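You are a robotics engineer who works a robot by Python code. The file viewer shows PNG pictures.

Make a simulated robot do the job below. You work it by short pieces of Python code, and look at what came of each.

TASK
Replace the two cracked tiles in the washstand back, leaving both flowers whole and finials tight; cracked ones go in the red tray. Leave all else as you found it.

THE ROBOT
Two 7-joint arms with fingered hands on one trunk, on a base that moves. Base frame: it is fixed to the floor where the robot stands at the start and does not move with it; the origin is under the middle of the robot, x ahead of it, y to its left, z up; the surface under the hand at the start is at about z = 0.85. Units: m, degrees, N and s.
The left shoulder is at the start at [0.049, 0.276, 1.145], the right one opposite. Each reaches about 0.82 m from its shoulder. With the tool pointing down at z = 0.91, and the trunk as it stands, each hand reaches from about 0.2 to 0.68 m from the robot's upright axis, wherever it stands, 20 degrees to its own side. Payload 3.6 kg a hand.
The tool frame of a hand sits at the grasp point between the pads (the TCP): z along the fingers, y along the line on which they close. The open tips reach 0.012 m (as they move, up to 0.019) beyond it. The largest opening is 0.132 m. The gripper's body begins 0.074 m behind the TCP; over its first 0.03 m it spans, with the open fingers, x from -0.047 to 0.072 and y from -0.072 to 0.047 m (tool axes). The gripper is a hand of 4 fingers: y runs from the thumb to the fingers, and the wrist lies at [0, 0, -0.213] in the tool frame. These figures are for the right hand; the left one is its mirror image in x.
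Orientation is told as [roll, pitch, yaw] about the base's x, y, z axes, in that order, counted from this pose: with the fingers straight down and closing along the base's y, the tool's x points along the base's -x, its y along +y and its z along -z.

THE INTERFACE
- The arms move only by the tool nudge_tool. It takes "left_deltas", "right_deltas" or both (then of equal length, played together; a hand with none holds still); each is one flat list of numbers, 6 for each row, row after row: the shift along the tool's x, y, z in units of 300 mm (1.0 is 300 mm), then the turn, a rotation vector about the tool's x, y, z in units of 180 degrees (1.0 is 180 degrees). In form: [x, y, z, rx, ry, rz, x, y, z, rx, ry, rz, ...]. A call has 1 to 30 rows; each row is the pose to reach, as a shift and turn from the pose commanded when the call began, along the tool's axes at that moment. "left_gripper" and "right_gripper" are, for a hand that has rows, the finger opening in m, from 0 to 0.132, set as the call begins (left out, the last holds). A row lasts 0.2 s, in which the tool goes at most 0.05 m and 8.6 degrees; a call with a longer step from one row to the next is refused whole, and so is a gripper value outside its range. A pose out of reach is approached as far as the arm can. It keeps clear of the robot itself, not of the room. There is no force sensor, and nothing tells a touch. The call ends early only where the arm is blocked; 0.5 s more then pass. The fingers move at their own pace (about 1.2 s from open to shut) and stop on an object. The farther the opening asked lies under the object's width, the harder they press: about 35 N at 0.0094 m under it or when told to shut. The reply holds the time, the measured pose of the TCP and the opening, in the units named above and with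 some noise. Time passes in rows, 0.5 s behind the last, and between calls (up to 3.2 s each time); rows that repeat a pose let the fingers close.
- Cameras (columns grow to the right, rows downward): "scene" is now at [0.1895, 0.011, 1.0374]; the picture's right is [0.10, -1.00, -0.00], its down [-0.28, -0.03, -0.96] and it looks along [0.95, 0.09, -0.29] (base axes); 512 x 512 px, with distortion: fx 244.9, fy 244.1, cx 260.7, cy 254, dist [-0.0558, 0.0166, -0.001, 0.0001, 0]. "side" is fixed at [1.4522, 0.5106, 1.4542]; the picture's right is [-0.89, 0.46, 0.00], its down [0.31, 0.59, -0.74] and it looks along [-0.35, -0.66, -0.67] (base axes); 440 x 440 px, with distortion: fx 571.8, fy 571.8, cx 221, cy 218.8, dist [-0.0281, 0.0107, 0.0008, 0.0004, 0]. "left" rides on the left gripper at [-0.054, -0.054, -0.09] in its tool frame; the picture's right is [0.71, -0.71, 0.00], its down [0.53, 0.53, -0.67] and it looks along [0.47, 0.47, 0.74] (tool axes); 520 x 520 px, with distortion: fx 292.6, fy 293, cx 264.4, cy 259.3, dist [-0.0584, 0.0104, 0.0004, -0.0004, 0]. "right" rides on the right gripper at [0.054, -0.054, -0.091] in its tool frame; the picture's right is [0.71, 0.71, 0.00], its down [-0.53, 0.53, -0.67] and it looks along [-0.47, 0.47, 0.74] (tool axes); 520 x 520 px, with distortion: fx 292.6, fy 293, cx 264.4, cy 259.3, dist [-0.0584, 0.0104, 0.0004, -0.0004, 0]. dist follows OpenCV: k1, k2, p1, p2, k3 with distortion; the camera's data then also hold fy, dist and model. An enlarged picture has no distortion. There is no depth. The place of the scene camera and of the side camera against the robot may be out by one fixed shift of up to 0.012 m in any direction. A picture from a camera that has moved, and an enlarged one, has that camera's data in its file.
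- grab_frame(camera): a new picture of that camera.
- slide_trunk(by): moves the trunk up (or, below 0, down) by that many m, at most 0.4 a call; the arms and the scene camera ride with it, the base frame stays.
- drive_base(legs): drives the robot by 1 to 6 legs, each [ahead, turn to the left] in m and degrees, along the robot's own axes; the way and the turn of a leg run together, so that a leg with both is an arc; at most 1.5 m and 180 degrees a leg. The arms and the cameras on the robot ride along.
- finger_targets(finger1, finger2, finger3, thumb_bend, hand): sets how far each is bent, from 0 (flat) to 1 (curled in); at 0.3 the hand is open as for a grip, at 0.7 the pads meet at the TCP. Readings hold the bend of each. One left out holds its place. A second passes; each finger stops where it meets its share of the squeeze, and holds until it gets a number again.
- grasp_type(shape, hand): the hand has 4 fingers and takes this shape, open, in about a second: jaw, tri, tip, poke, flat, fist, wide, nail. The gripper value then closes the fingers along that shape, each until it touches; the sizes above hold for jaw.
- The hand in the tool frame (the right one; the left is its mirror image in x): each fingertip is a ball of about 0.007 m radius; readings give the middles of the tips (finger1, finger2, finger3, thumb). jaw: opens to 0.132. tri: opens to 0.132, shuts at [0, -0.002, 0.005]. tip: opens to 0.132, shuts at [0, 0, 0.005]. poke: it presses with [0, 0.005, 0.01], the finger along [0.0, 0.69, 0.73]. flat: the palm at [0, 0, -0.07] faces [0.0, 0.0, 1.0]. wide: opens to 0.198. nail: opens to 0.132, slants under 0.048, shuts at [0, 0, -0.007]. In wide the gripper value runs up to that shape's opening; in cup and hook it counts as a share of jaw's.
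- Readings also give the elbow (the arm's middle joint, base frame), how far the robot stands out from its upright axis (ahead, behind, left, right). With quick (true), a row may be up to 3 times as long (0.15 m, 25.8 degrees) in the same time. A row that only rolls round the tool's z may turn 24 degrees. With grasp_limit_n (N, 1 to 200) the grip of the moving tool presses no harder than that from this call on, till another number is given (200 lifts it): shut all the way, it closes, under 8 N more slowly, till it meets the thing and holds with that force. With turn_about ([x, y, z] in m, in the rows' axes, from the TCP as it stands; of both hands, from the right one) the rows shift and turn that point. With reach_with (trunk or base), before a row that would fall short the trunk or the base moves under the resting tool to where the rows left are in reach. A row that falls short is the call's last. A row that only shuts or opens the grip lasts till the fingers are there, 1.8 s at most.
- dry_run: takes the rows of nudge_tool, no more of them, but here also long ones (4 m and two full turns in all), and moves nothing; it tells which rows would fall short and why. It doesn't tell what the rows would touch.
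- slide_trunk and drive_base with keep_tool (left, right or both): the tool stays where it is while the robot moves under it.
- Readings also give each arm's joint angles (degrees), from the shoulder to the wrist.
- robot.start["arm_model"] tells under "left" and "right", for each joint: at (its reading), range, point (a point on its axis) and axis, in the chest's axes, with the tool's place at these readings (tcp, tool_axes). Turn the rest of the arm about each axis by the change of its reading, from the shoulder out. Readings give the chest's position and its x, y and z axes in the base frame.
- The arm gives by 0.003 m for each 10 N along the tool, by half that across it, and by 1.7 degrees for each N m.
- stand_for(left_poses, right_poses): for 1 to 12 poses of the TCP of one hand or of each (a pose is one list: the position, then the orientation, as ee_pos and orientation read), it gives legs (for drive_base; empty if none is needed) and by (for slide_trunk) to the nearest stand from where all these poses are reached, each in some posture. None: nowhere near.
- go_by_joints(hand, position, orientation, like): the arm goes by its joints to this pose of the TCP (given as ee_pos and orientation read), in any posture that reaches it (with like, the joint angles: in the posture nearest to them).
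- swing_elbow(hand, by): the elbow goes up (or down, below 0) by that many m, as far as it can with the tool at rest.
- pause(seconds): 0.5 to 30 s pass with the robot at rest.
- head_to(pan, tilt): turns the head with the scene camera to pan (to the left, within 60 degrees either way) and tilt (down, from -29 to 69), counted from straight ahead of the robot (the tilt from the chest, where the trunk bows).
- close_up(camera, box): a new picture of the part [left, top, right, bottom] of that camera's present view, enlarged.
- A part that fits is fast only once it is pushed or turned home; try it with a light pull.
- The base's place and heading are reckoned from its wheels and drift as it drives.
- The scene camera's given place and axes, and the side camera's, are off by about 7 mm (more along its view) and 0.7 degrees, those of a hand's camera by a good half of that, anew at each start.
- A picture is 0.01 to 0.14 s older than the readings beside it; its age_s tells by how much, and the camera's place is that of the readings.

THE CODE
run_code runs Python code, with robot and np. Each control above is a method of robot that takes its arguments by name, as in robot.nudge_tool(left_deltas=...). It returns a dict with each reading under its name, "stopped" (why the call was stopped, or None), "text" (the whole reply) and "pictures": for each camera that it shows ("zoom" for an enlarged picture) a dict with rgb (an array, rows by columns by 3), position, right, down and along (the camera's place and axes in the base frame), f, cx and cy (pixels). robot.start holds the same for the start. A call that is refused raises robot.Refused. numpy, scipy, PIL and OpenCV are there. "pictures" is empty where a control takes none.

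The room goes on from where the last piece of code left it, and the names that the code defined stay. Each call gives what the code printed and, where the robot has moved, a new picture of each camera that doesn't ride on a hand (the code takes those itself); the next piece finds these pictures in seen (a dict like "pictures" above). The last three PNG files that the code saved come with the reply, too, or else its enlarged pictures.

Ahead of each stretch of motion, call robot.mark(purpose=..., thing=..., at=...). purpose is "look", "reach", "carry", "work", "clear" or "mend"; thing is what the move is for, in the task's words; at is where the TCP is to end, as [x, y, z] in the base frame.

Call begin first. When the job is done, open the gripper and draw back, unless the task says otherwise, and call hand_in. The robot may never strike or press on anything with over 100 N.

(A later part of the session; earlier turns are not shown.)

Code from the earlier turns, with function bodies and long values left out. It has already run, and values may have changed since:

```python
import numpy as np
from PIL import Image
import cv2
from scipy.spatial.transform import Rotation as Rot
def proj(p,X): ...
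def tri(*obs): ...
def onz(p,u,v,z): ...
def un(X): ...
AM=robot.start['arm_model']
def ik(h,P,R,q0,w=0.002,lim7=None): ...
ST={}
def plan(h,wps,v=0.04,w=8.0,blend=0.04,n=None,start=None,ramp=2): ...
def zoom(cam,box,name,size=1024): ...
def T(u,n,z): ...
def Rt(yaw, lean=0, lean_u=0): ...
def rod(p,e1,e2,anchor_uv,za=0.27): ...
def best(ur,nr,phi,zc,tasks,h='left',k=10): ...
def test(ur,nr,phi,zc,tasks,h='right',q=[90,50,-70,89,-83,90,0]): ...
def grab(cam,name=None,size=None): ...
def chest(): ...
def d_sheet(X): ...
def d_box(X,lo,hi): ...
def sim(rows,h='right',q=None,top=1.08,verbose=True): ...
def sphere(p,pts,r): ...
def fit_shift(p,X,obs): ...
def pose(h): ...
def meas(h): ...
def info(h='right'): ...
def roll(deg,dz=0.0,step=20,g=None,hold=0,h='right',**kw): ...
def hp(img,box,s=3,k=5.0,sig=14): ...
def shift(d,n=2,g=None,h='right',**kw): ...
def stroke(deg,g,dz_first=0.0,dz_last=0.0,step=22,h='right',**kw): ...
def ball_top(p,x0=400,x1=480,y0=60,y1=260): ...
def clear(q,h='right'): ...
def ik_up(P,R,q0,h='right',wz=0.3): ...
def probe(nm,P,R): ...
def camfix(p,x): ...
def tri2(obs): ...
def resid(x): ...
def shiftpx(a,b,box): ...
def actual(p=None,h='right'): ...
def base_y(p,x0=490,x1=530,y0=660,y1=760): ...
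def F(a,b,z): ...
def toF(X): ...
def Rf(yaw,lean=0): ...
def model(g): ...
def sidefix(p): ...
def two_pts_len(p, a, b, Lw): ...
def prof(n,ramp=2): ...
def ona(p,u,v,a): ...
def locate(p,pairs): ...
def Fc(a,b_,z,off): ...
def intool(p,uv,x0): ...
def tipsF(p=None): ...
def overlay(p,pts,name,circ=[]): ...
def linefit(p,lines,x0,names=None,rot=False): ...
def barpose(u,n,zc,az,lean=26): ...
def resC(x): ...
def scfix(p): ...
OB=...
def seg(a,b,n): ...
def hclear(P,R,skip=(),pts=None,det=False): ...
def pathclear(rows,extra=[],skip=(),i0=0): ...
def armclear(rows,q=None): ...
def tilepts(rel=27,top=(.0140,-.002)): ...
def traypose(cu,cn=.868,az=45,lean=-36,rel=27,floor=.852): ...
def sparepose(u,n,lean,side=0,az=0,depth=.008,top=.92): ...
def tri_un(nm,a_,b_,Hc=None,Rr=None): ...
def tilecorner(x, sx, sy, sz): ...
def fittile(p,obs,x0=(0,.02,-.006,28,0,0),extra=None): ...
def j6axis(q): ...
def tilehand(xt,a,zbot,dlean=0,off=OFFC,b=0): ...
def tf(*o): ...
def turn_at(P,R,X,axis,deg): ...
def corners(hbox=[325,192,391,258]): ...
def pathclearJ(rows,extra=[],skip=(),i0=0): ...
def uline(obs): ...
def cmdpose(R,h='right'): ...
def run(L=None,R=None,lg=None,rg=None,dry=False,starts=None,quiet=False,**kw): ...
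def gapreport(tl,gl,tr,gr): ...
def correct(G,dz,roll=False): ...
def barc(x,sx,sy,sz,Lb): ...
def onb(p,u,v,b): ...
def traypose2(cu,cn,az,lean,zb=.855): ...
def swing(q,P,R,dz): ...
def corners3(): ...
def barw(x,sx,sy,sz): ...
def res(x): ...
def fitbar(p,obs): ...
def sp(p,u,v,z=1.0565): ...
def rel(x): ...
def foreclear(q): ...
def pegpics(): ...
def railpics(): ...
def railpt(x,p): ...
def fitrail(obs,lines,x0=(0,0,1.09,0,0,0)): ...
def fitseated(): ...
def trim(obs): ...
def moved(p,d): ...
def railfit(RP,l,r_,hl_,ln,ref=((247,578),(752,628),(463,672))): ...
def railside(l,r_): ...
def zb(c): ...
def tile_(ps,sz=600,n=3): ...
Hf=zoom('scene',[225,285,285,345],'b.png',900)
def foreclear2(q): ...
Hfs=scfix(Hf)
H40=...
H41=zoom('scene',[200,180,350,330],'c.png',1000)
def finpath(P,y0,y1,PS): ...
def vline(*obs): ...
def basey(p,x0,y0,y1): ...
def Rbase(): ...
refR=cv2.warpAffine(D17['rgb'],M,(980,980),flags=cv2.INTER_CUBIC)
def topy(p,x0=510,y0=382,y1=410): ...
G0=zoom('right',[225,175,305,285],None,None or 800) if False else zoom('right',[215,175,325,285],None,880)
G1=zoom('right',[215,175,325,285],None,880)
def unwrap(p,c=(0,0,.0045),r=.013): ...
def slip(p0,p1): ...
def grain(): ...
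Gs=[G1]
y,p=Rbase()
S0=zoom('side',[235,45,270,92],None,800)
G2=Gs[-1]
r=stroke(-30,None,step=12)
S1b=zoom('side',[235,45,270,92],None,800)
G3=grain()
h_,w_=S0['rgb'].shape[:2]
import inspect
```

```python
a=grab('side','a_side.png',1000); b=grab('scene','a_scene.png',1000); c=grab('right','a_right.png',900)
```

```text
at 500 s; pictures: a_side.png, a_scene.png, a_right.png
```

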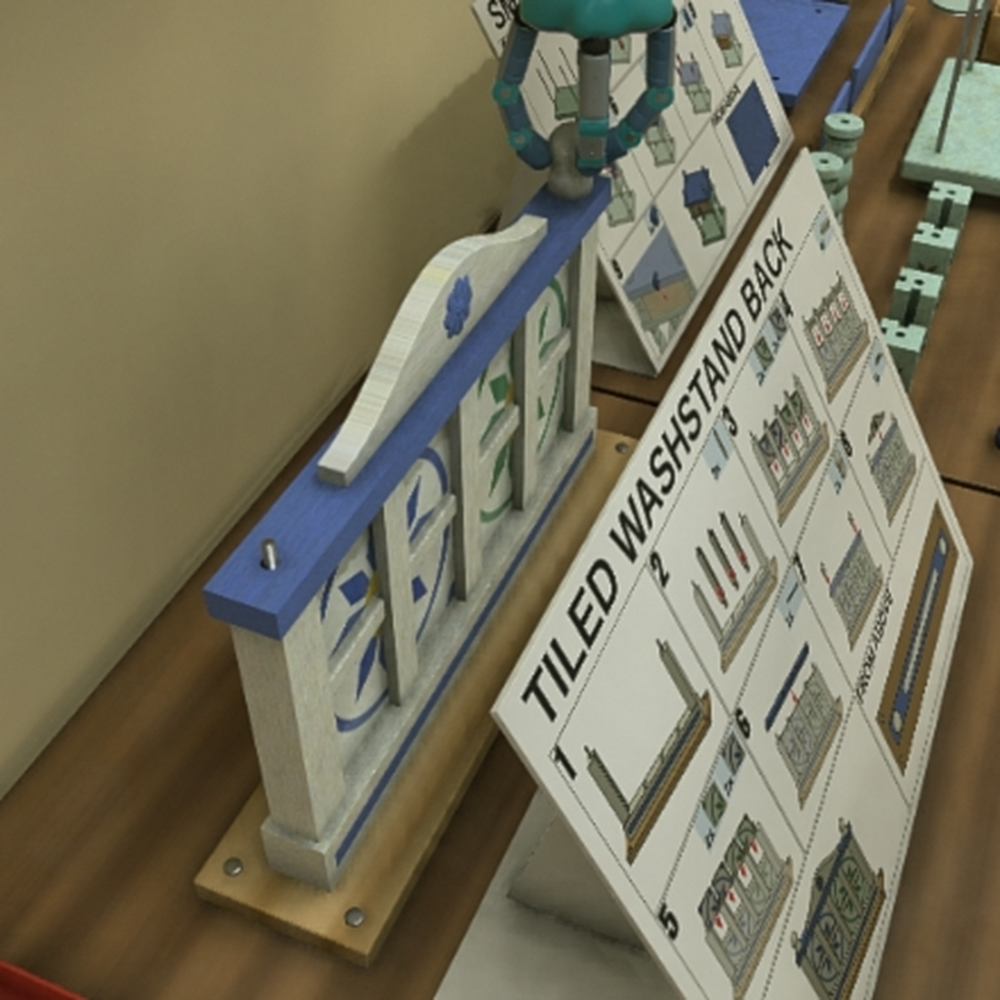

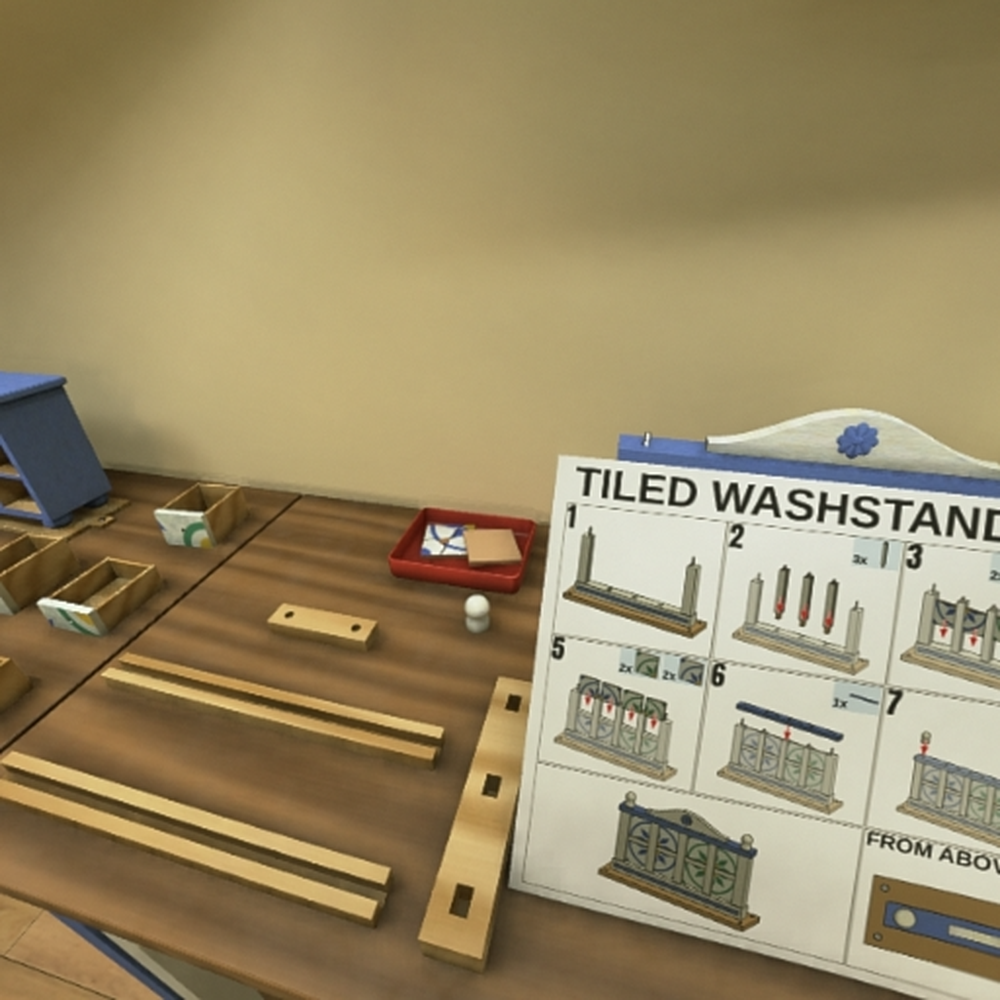

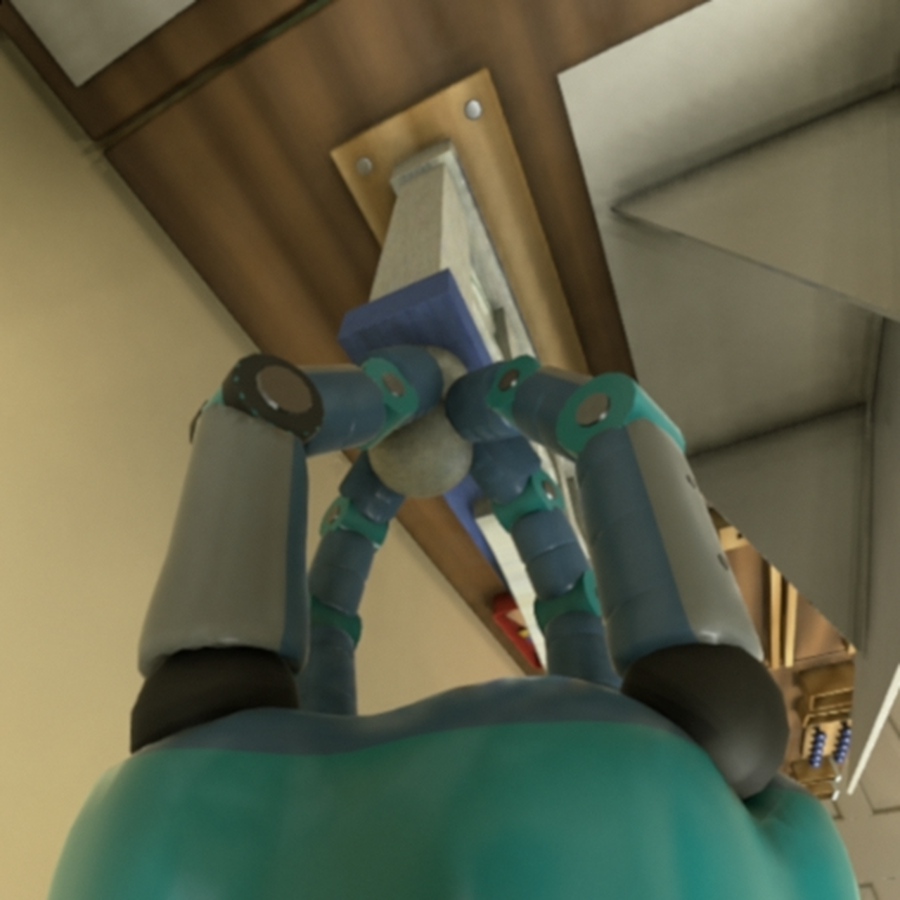

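```python
robot.mark(purpose='clear',thing='right finial',at=[float(x) for x in T(.8188,.7754,1.19)])
P,R=pose('right')
r=run(R=[(P,R)],rg=.056,quiet=True,grasp_limit_n=20)
info(); tipsF()
c=grab('right','a_right.png',900); d=zoom('side',[200,0,320,120],'a_side.png',900)
```

```text
cmd [0.8188 0.7754 1.1063] meas-cmd [-0.0017 -0.0011 -0.0017] cam in cmd tool [ 0.0552 -0.0527 -0.0881] along [-0.4784  0.4698  0.7419] right [0.7049 0.7093 0.0054]
 tips [[0.0352, 0.0, 0.0044], [0.0002, 0.0351, 0.0052], [-0.0347, -0.0003, 0.0052], [-0.0002, -0.035, 0.0055]] open 0.057 j [48.0, 123.4, -89.8, 115.8, -75.6, 47.0, 111.7]
TCP [-0.1651 -0.001   1.1044] tips [[-0.1775, -0.0339, 1.0997], [-0.1323, -0.0135, 1.0991], [-0.1532, 0.0316, 1.0994], [-0.1978, 0.0116, 1.0989]]
at 501 s; pictures: scene, side, a_right.png, a_side.png
```

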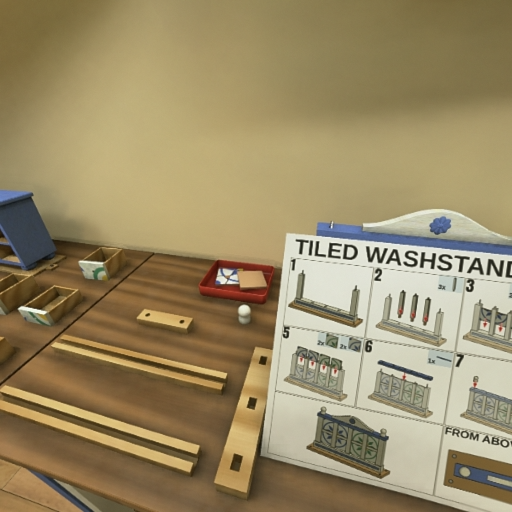

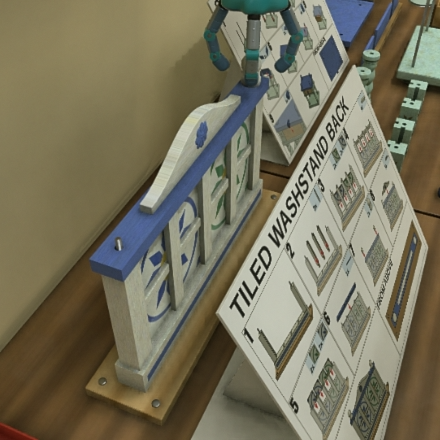

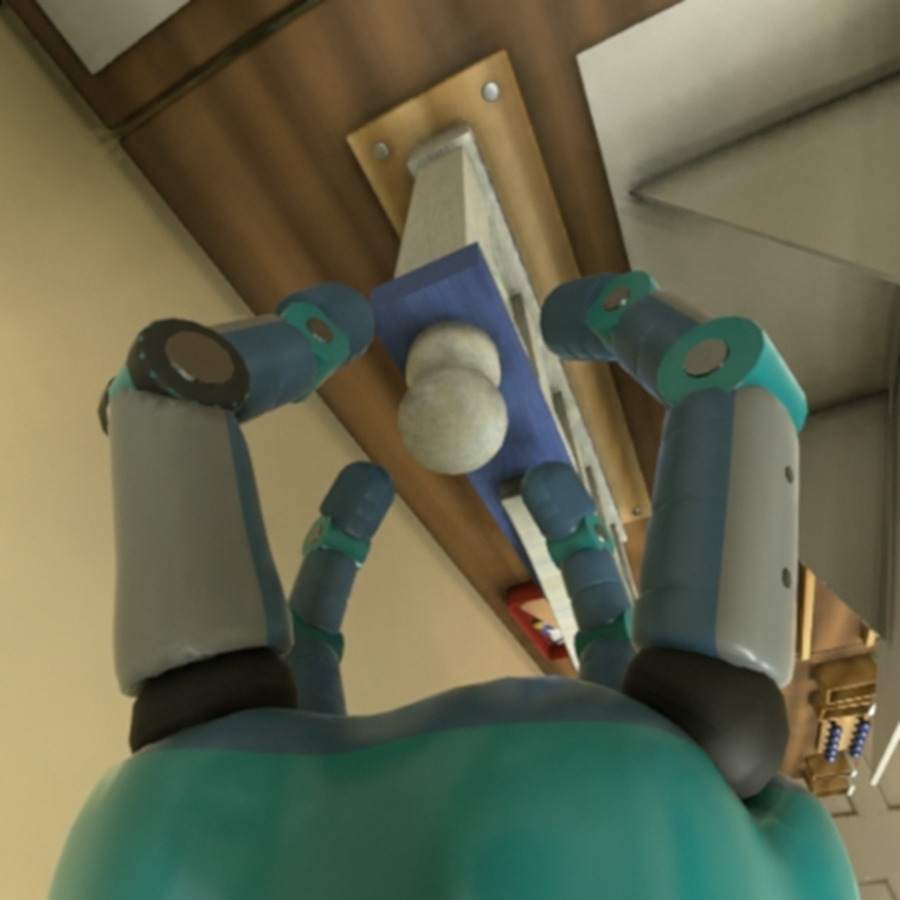

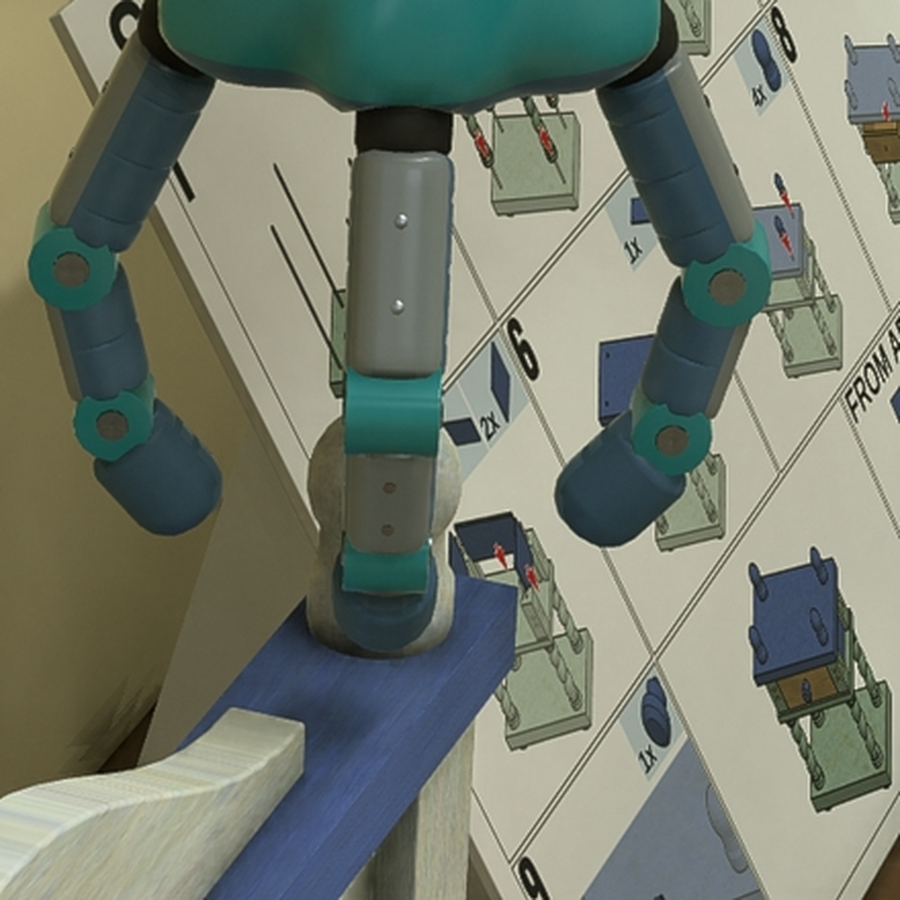

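```python
OB.pop('finR',None); OB['finRtop']=([.805,.762,1.07],[.832,.789,1.118])
Zs=scfix(zoom('scene',[215,285,275,345],'a.png',900))
print(Hfs['position'], un(Hfs['position']))
P,R=pose('right')
y0=20.0
import scipy.spatial.transform as sst
for y in (15,18,20,22,25): print(y, np.degrees(np.linalg.norm(sst.Rotation.from_matrix(R.T@Rt(y)).as_rotvec())))
```

```text
[1.1473 0.4759 1.2507] [1.1861 0.3688 1.2507]
15 5.000000000000032
18 2.0000000000000346
20 3.921761910500988e-14
22 1.9999999999999631
25 4.9999999999999645
at 501 s; pictures: a.png
```

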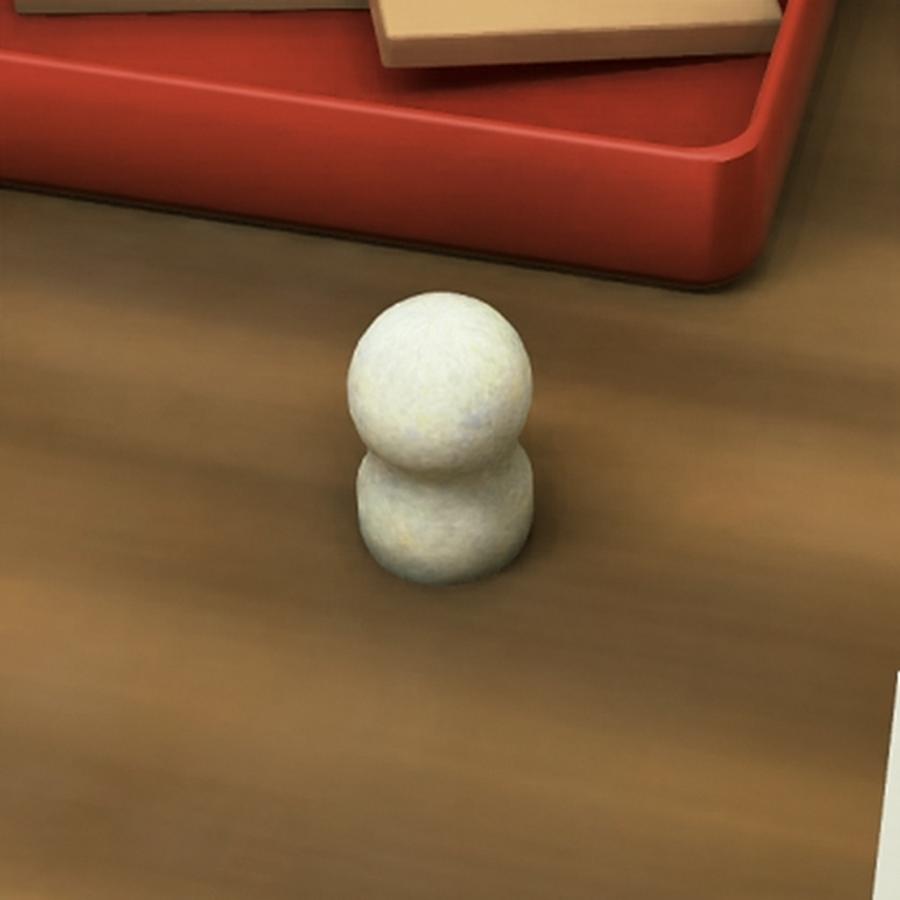

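```python
print('finial from scene', un(onz(Zs,440,383,.877)), 'with Hfs', un(tri((Zs,440,383),(Hfs,293,396))[0]))
PL=T(1.305,.74,.8815)
def fetchpath(y0,y1):
    f=lambda t: Rt(y0+t*(y1-y0))
    wps=[(T(.8188,.7754,1.145),f(0.03)),(T(.84,.776,1.185),f(.12)),(T(1.05,.777,1.185),f(.4)),(T(1.21,.765,1.17),f(.62)),(T(1.285,.745,1.08),f(.8)),(PL+[0,0,.09],f(.97)),(PL+[0,0,.033],f(1))]
    return plan('right',wps,v=.042,w=8.2,blend=.03)
rows=fetchpath(20,185)
print(len(rows))
print(pathclearJ(rows,skip=('finL',),i0=3))
q=sim(rows); print(armclear(rows))
c0,Rc=chest(); q=list(ST['right_joint angles']); w=[]
for (P_,R_) in rows:
    q,e,ea=ik('right',Rc.T@(P_-c0),Rc.T@R_,q); w.append(foreclear2(q))
print(w)
r=run(R=rows,dry=True)
for P_,R_ in rows: print(un(P_),end=' ')
```

```text
finial from scene [1.3066 0.7412 0.877 ] with Hfs [1.299  0.7175 0.9006]
24
{}
end q [  60.   32.  -80.   59. -103.   65.  -11.] elbow [1.0502 0.6868 1.2541] {'reach': (-0.0, 23), 'ang': (-0.0, 23), 'jmargin': (18.518, 2), 'fore-sheet': (0.035, 23)}
((0.039, 23), np.float64(0.0), array([  60.,   32.,  -80.,   59., -103.,   65.,  -11.]))
[np.float64(0.188), np.float64(0.21), np.float64(0.226), np.float64(0.233), np.float64(0.229), np.float64(0.225), np.float64(0.225), np.float64(0.225), np.float64(0.225), np.float64(0.224), np.float64(0.226), np.float64(0.225), np.float64(0.224), np.float64(0.22), np.float64(0.208), np.float64(0.193), np.float64(0.179), np.float64(0.164), np.float64(0.149), np.float64(0.133), np.float64(0.117), np.float64(0.091), np.float64(0.072), np.float64(0.063)]
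24 rows: every row is in reach
[0.8188 0.7754 1.1198] [0.8216 0.7755 1.1459] [0.8305 0.7757 1.167 ] [0.8488 0.776  1.1817] [0.8815 0.7762 1.185 ] [0.9175 0.7764 1.185 ] [0.9534 0.7765 1.185 ] [0.9893 0.7767 1.185 ] [1.0253 0.7769 1.185 ] [1.0608 0.7759 1.1837] [1.0957 0.7736 1.1807] [1.1306 0.771  1.1774] [1.1654 0.7683 1.1742] [1.199  0.7654 1.1686] [1.2242 0.7611 1.1525] [1.2443 0.7558 1.1288] [1.2643 0.7505 1.1048] [1.2811 0.7461 1.0793] [1.2904 0.7436 1.0505] [1.2961 0.7422 1.02  ] [1.3015 0.7409 0.9894] [1.3048 0.7401 0.955 ] [1.305 0.74  0.928] [1.305  0.74   0.9145]
at 501 s; pictures: scene, side
```

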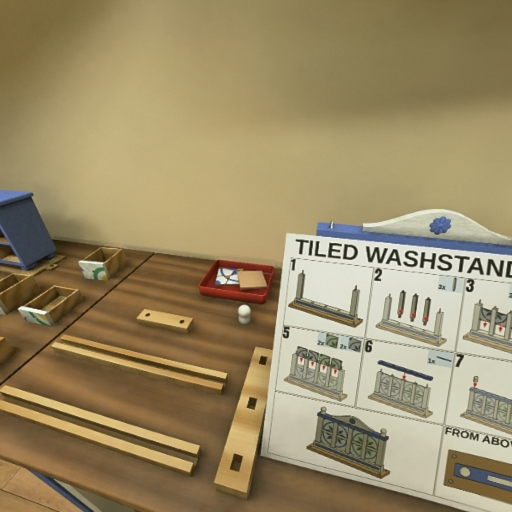

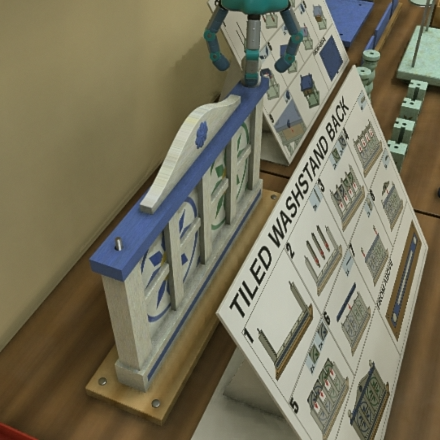

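```python
robot.mark(purpose='reach',thing='left finial',at=[float(x) for x in PL])
r=run(R=rows,rg=.044,quiet=True)
info(); tipsF()
Hl3=grab('right','a_right.png',1040); Zs2=scfix(zoom('scene',[205,270,285,350],'a.png',900))
print(sim([(PL,Rt(185))]), armclear([(PL,Rt(185))]))
```

```text
cmd [1.305  0.74   0.9145] meas-cmd [ 0.0027  0.0006 -0.0018] cam in cmd tool [ 0.0551 -0.0563 -0.0896] along [-0.4749  0.4673  0.7458] right [0.7048 0.7095 0.0042]
 tips [[0.0285, -0.0002, 0.0047], [0.0003, 0.0279, 0.0046], [-0.0283, -0.0007, 0.0054], [-0.0003, -0.0292, 0.0046]] open 0.0449 j [60.4, 32.4, -80.8, 59.5, -102.0, 64.5, -10.2]
TCP [ 0.3222 -0.0395  0.9136] tips [[0.3252, -0.0112, 0.9089], [0.2945, -0.0365, 0.9089], [0.3201, -0.0678, 0.9083], [0.3512, -0.0427, 0.9092]]
end q [  58.   28.  -81.   52. -102.   62.  -14.] elbow [1.0619 0.6733 1.2366] {'reach': (-0.0, 0), 'ang': (-0.0, 0), 'jmargin': (50.084, 0), 'fore-sheet': (0.018, 0)}
[  57.9494   28.3067  -81.1442   52.0838 -102.3891   61.6603  -13.8502] ((0.022, 0), np.float64(0.0), array([  58.,   28.,  -81.,   52., -102.,   62.,  -14.]))
at 506 s; pictures: scene, side, a_right.png, a.png
```

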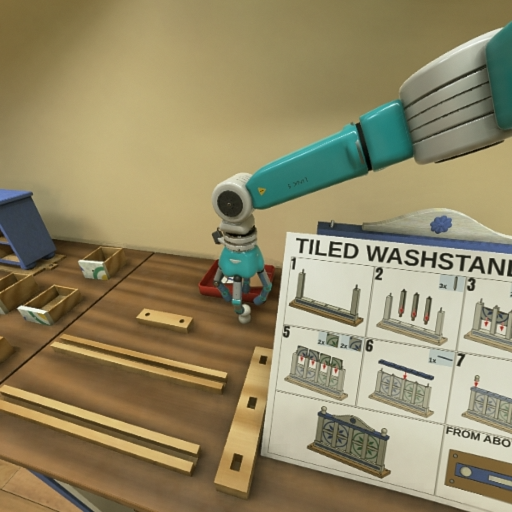

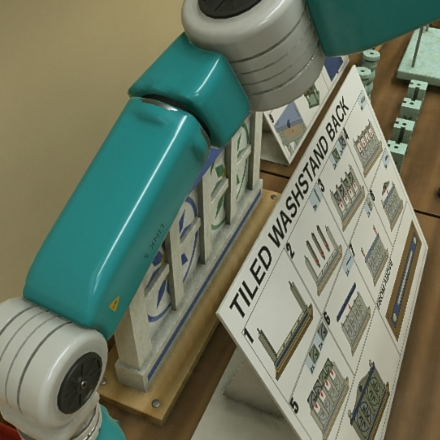

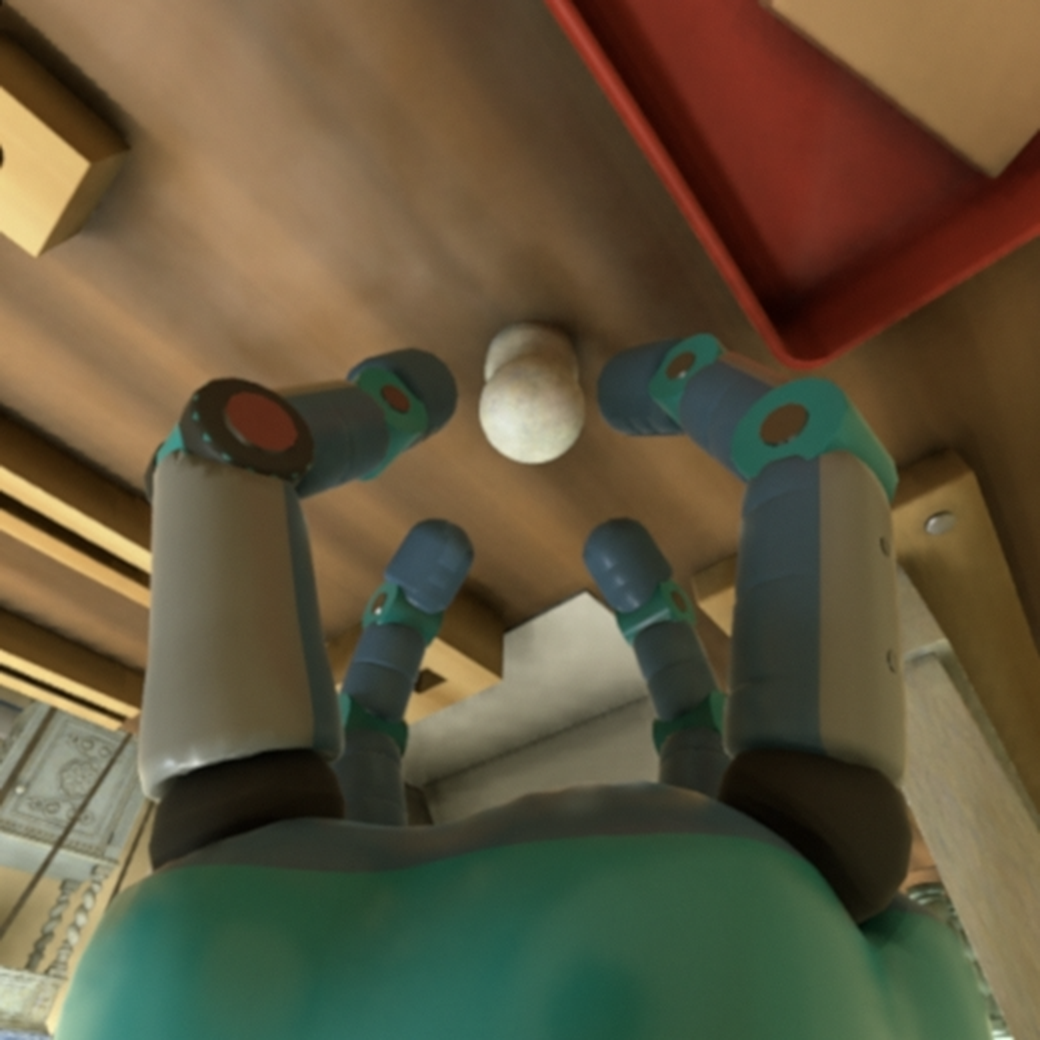

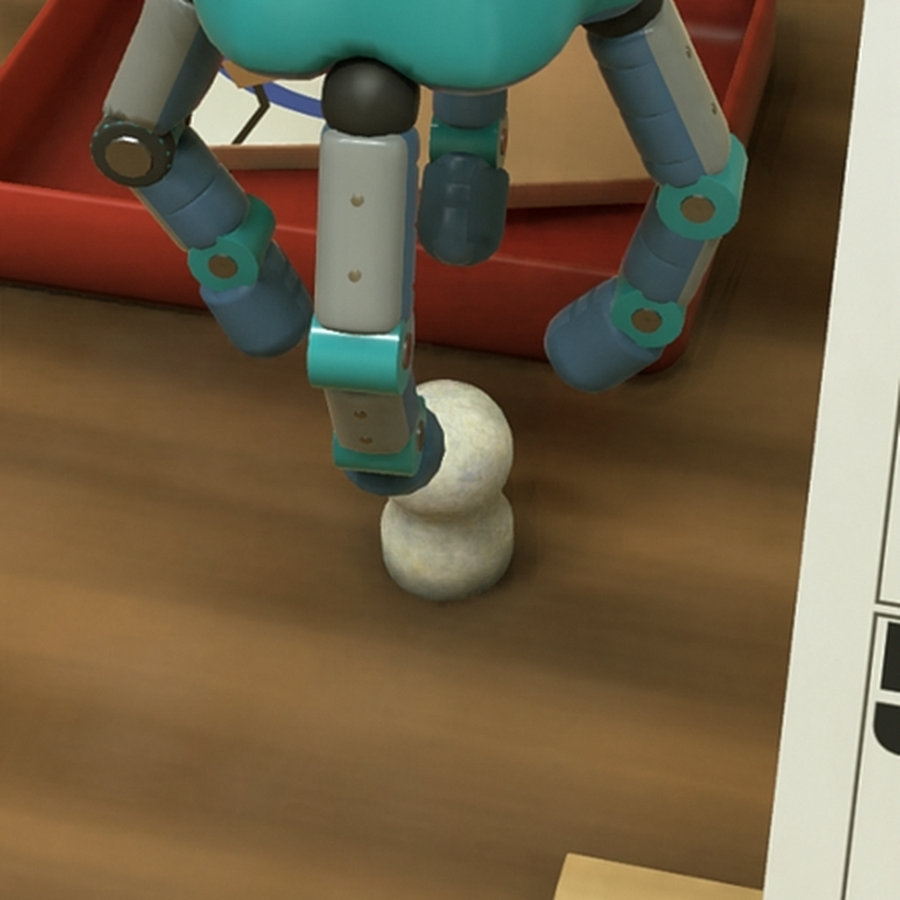

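```python
X,e=tri((Hl3,532,410),(Zs,440,383)); print(un(X),e)
X2,e2=tri((Hl3,532,410),(Hfs,293,396)); print(un(X2),e2)
Pa,Ra=actual(Hl3); print('actual TCP',un(Pa),'tilt',un(Ra[:,2]))
print('on z .877',un(onz(Hl3,532,410,.877)),' z .878',un(onz(Hl3,532,410,.878)),' z .879',un(onz(Hl3,532,410,.879)))
# fingertip midpoint by scene
print('tips by scene',un(onz(Zs2,(268+590)/2,(315+350)/2,.909)))
print(un(onz(Zs2,447,447,.877)))
```

```text
[1.3068 0.7407 0.8773] [0.0004, 0.0004]
[1.3068 0.7406 0.8772] [0.0003, 0.0003]
actual TCP [1.3076 0.7408 0.9136] tilt [ 0.0053 -0.0027 -1.    ]
on z .877 [1.307  0.7404 0.877 ]  z .878 [1.3075 0.7408 0.878 ]  z .879 [1.3079 0.7412 0.879 ]
tips by scene [1.3073 0.7376 0.909 ]
[1.3061 0.7416 0.877 ]
at 506 s; pictures: none, as the robot has not moved
```

```python
PL=T(1.3044,.7399,.8815)
P,R=pose('right')
shift(PL-P,n=3)
P,R=pose('right')
r=run(R=[(P,R)],rg=0.0,quiet=True,grasp_limit_n=20)
info(); tipsF()
Hl4=grab('right','a_right.png',1040); Zs3=scfix(zoom('scene',[205,270,285,350],'a.png',900))
```

```text
cmd [1.3044 0.7399 0.8815] meas-cmd [0.0006 0.0017 0.0001] cam in cmd tool [ 0.055  -0.0556 -0.09  ] along [-0.4752  0.4667  0.7459] right [0.7039 0.7103 0.0042]
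 tips [[0.0175, 0.0002, 0.0036], [0.0004, 0.0174, 0.0036], [-0.0165, 0.0004, 0.005], [-0.0003, -0.0152, 0.0052]] open 0.0223 j [58.2, 28.7, -81.2, 52.4, -102.2, 61.4, -13.6]
TCP [ 0.321  -0.0397  0.881 ] tips [[0.3225, -0.0223, 0.8774], [0.3037, -0.0377, 0.8773], [0.319, -0.0561, 0.876], [0.3361, -0.0415, 0.8759]]
at 509 s; pictures: scene, side, a_right.png, a.png
```

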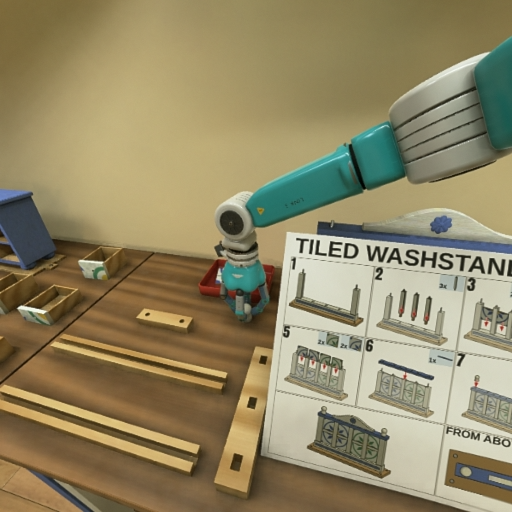

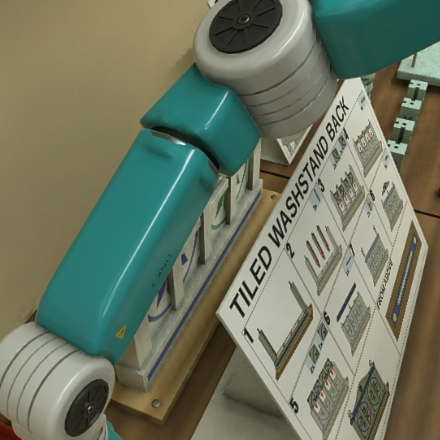

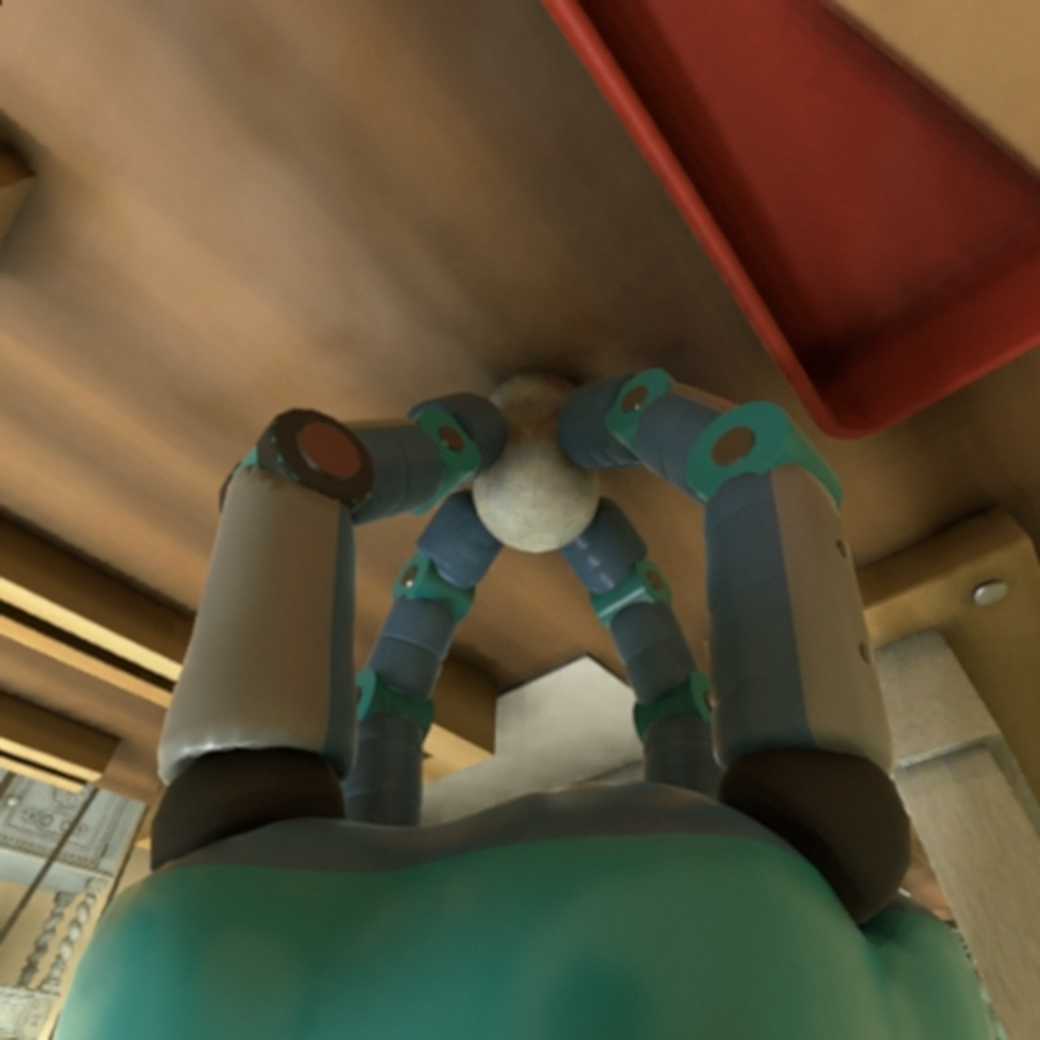

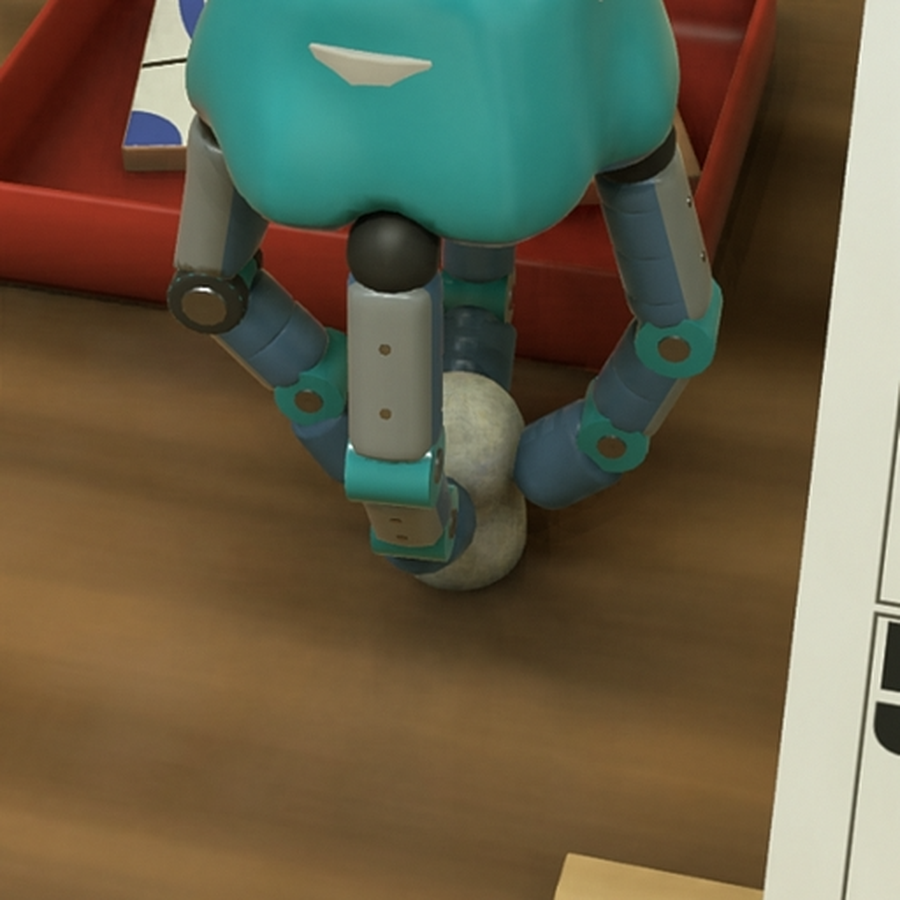

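```python
print(H40['rgb'].shape,H41['rgb'].shape,Hf['rgb'].shape)
def crop(p,box):
    s=p['rgb'].shape[0]/1040; x0,y0,x1,y1=[int(b*s) for b in box]; return cv2.resize(p['rgb'][y0:y1,x0:x1],(500,500),interpolation=cv2.INTER_CUBIC)
from PIL import Image
Image.fromarray(np.hstack([crop(p,[400,330,660,590]) for p in (H40,Hl4)])).save('cmp.png')
PS=T(1.153,.7785,1.1235)
def finpathL(P,y0,y1,PS):
    f=lambda t: Rt(y0+t*(y1-y0))
    wps=[(P+[0,0,.05],f(0.04)),(T(1.295,.745,1.02),f(.3)),(T(1.26,.757,1.145),f(.6)),(T(1.165,.776,1.165),f(.88)),(PS+[0,0,.022],f(1)),(PS+[0,0,.003],f(1))]
    return plan('right',wps,v=.04,w=8.2,blend=.03)+[(PS,f(1))]
P,R=pose('right')
rows=finpathL(P,185,341,PS)
print(len(rows))
fin=[(np.array([0,0,.004]),.0125),(np.array([0,0,.022]),.0125)]
print(pathclearJ(rows[:-3],extra=fin,skip=('finL',),i0=2))
q=sim(rows); print(armclear(rows))
r=run(R=rows,dry=True)
for P_,R_ in rows: print(un(P_),end=' ')
```

```text
(1000, 1000, 3) (1000, 1000, 3) (900, 900, 3)
24
{'crestop': (0.028, 20)}
end q [  67.   75.  -73.  104.  -90.   78. -164.] elbow [0.8729 0.735  1.3954] {'reach': (-0.0, 23), 'ang': (-0.0, 23), 'jmargin': (7.98, 21), 'fore-sheet': (0.025, 0)}
((0.03, 0), np.float64(0.0), array([  67.,   75.,  -73.,  104.,  -90.,   78., -164.]))
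24 rows: every row is in reach
[1.3044 0.7399 0.8942] [1.3042 0.74   0.9196] [1.3029 0.7407 0.9432] [1.3014 0.7415 0.9598] [1.2996 0.7425 0.9768] [1.2978 0.7435 0.9939] [1.2954 0.7446 1.0108] [1.2917 0.7461 1.0297] [1.2864 0.7479 1.0507] [1.2806 0.75   1.0716] [1.2747 0.752  1.0925] [1.2689 0.754  1.1134] [1.261  0.7563 1.132 ] [1.2491 0.759  1.1438] [1.2347 0.7621 1.1502] [1.2177 0.7655 1.1539] [1.2007 0.7689 1.1575] [1.1844 0.7721 1.1606] [1.1718 0.7747 1.1611] [1.1609 0.7769 1.1574] [1.156  0.7779 1.1496] [1.1532 0.7785 1.1392] [1.153  0.7785 1.1265] [1.153  0.7785 1.1235]
at 509 s; pictures: scene, side, cmp.png
```

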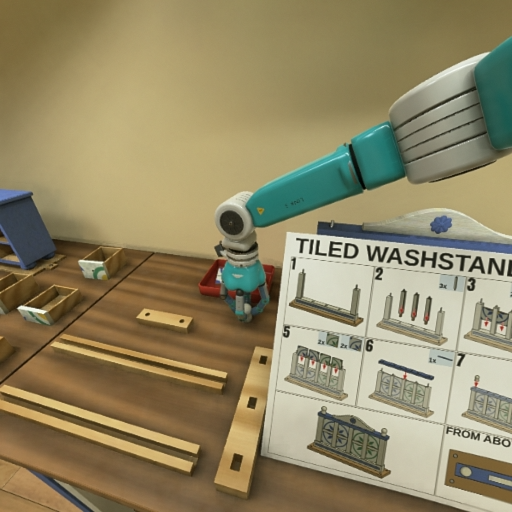

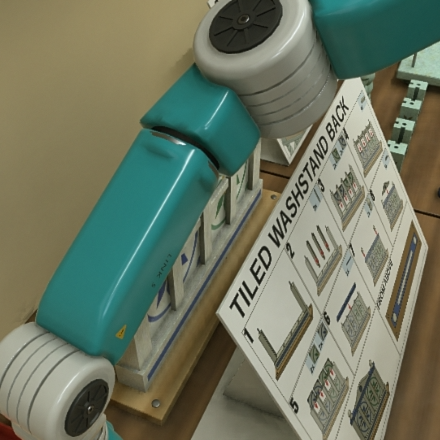

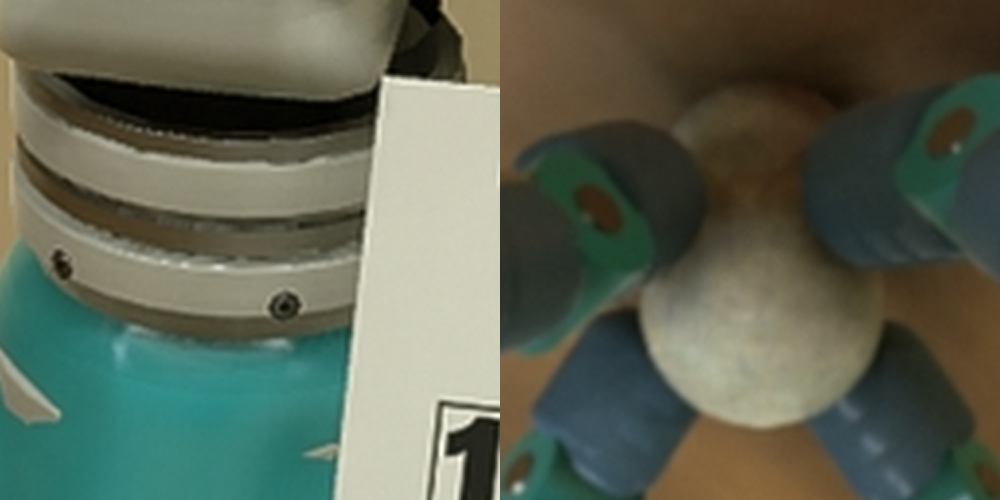

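```python
St0=scfix(zoom('scene',[300,180,370,250],'s0.png',1000))
robot.mark(purpose='carry',thing='left finial',at=[float(x) for x in T(1.153,.7785,1.109)])
r=run(R=rows,quiet=True)
info(); tipsF()
St1=scfix(zoom('scene',[300,180,370,250],'s1.png',1000)); Sd1=sidefix(zoom('side',[70,170,170,270],'s2.png',1000))
Hh1=zoom('right',[190,130,350,290],'s3.png',1000)
```

```text
cmd [1.153  0.7785 1.1235] meas-cmd [0.0002 0.0009 0.0012] cam in cmd tool [ 0.0532 -0.0529 -0.0914] along [-0.4778  0.4696  0.7424] right [0.7028 0.7114 0.0024]
 tips [[0.0175, 0.0002, 0.0036], [0.0004, 0.0174, 0.0036], [-0.0165, 0.0004, 0.005], [-0.0003, -0.0152, 0.0052]] open 0.0222 j [68.7, 75.4, -75.0, 104.1, -89.3, 77.6, -163.4]
TCP [0.1688 0.0013 1.1248] tips [[0.1745, -0.0153, 1.1211], [0.1854, 0.0064, 1.1212], [0.1639, 0.0171, 1.1199], [0.1543, -0.0033, 1.1196]]
at 514 s; pictures: scene, side, s1.png, s2.png, s3.png
```

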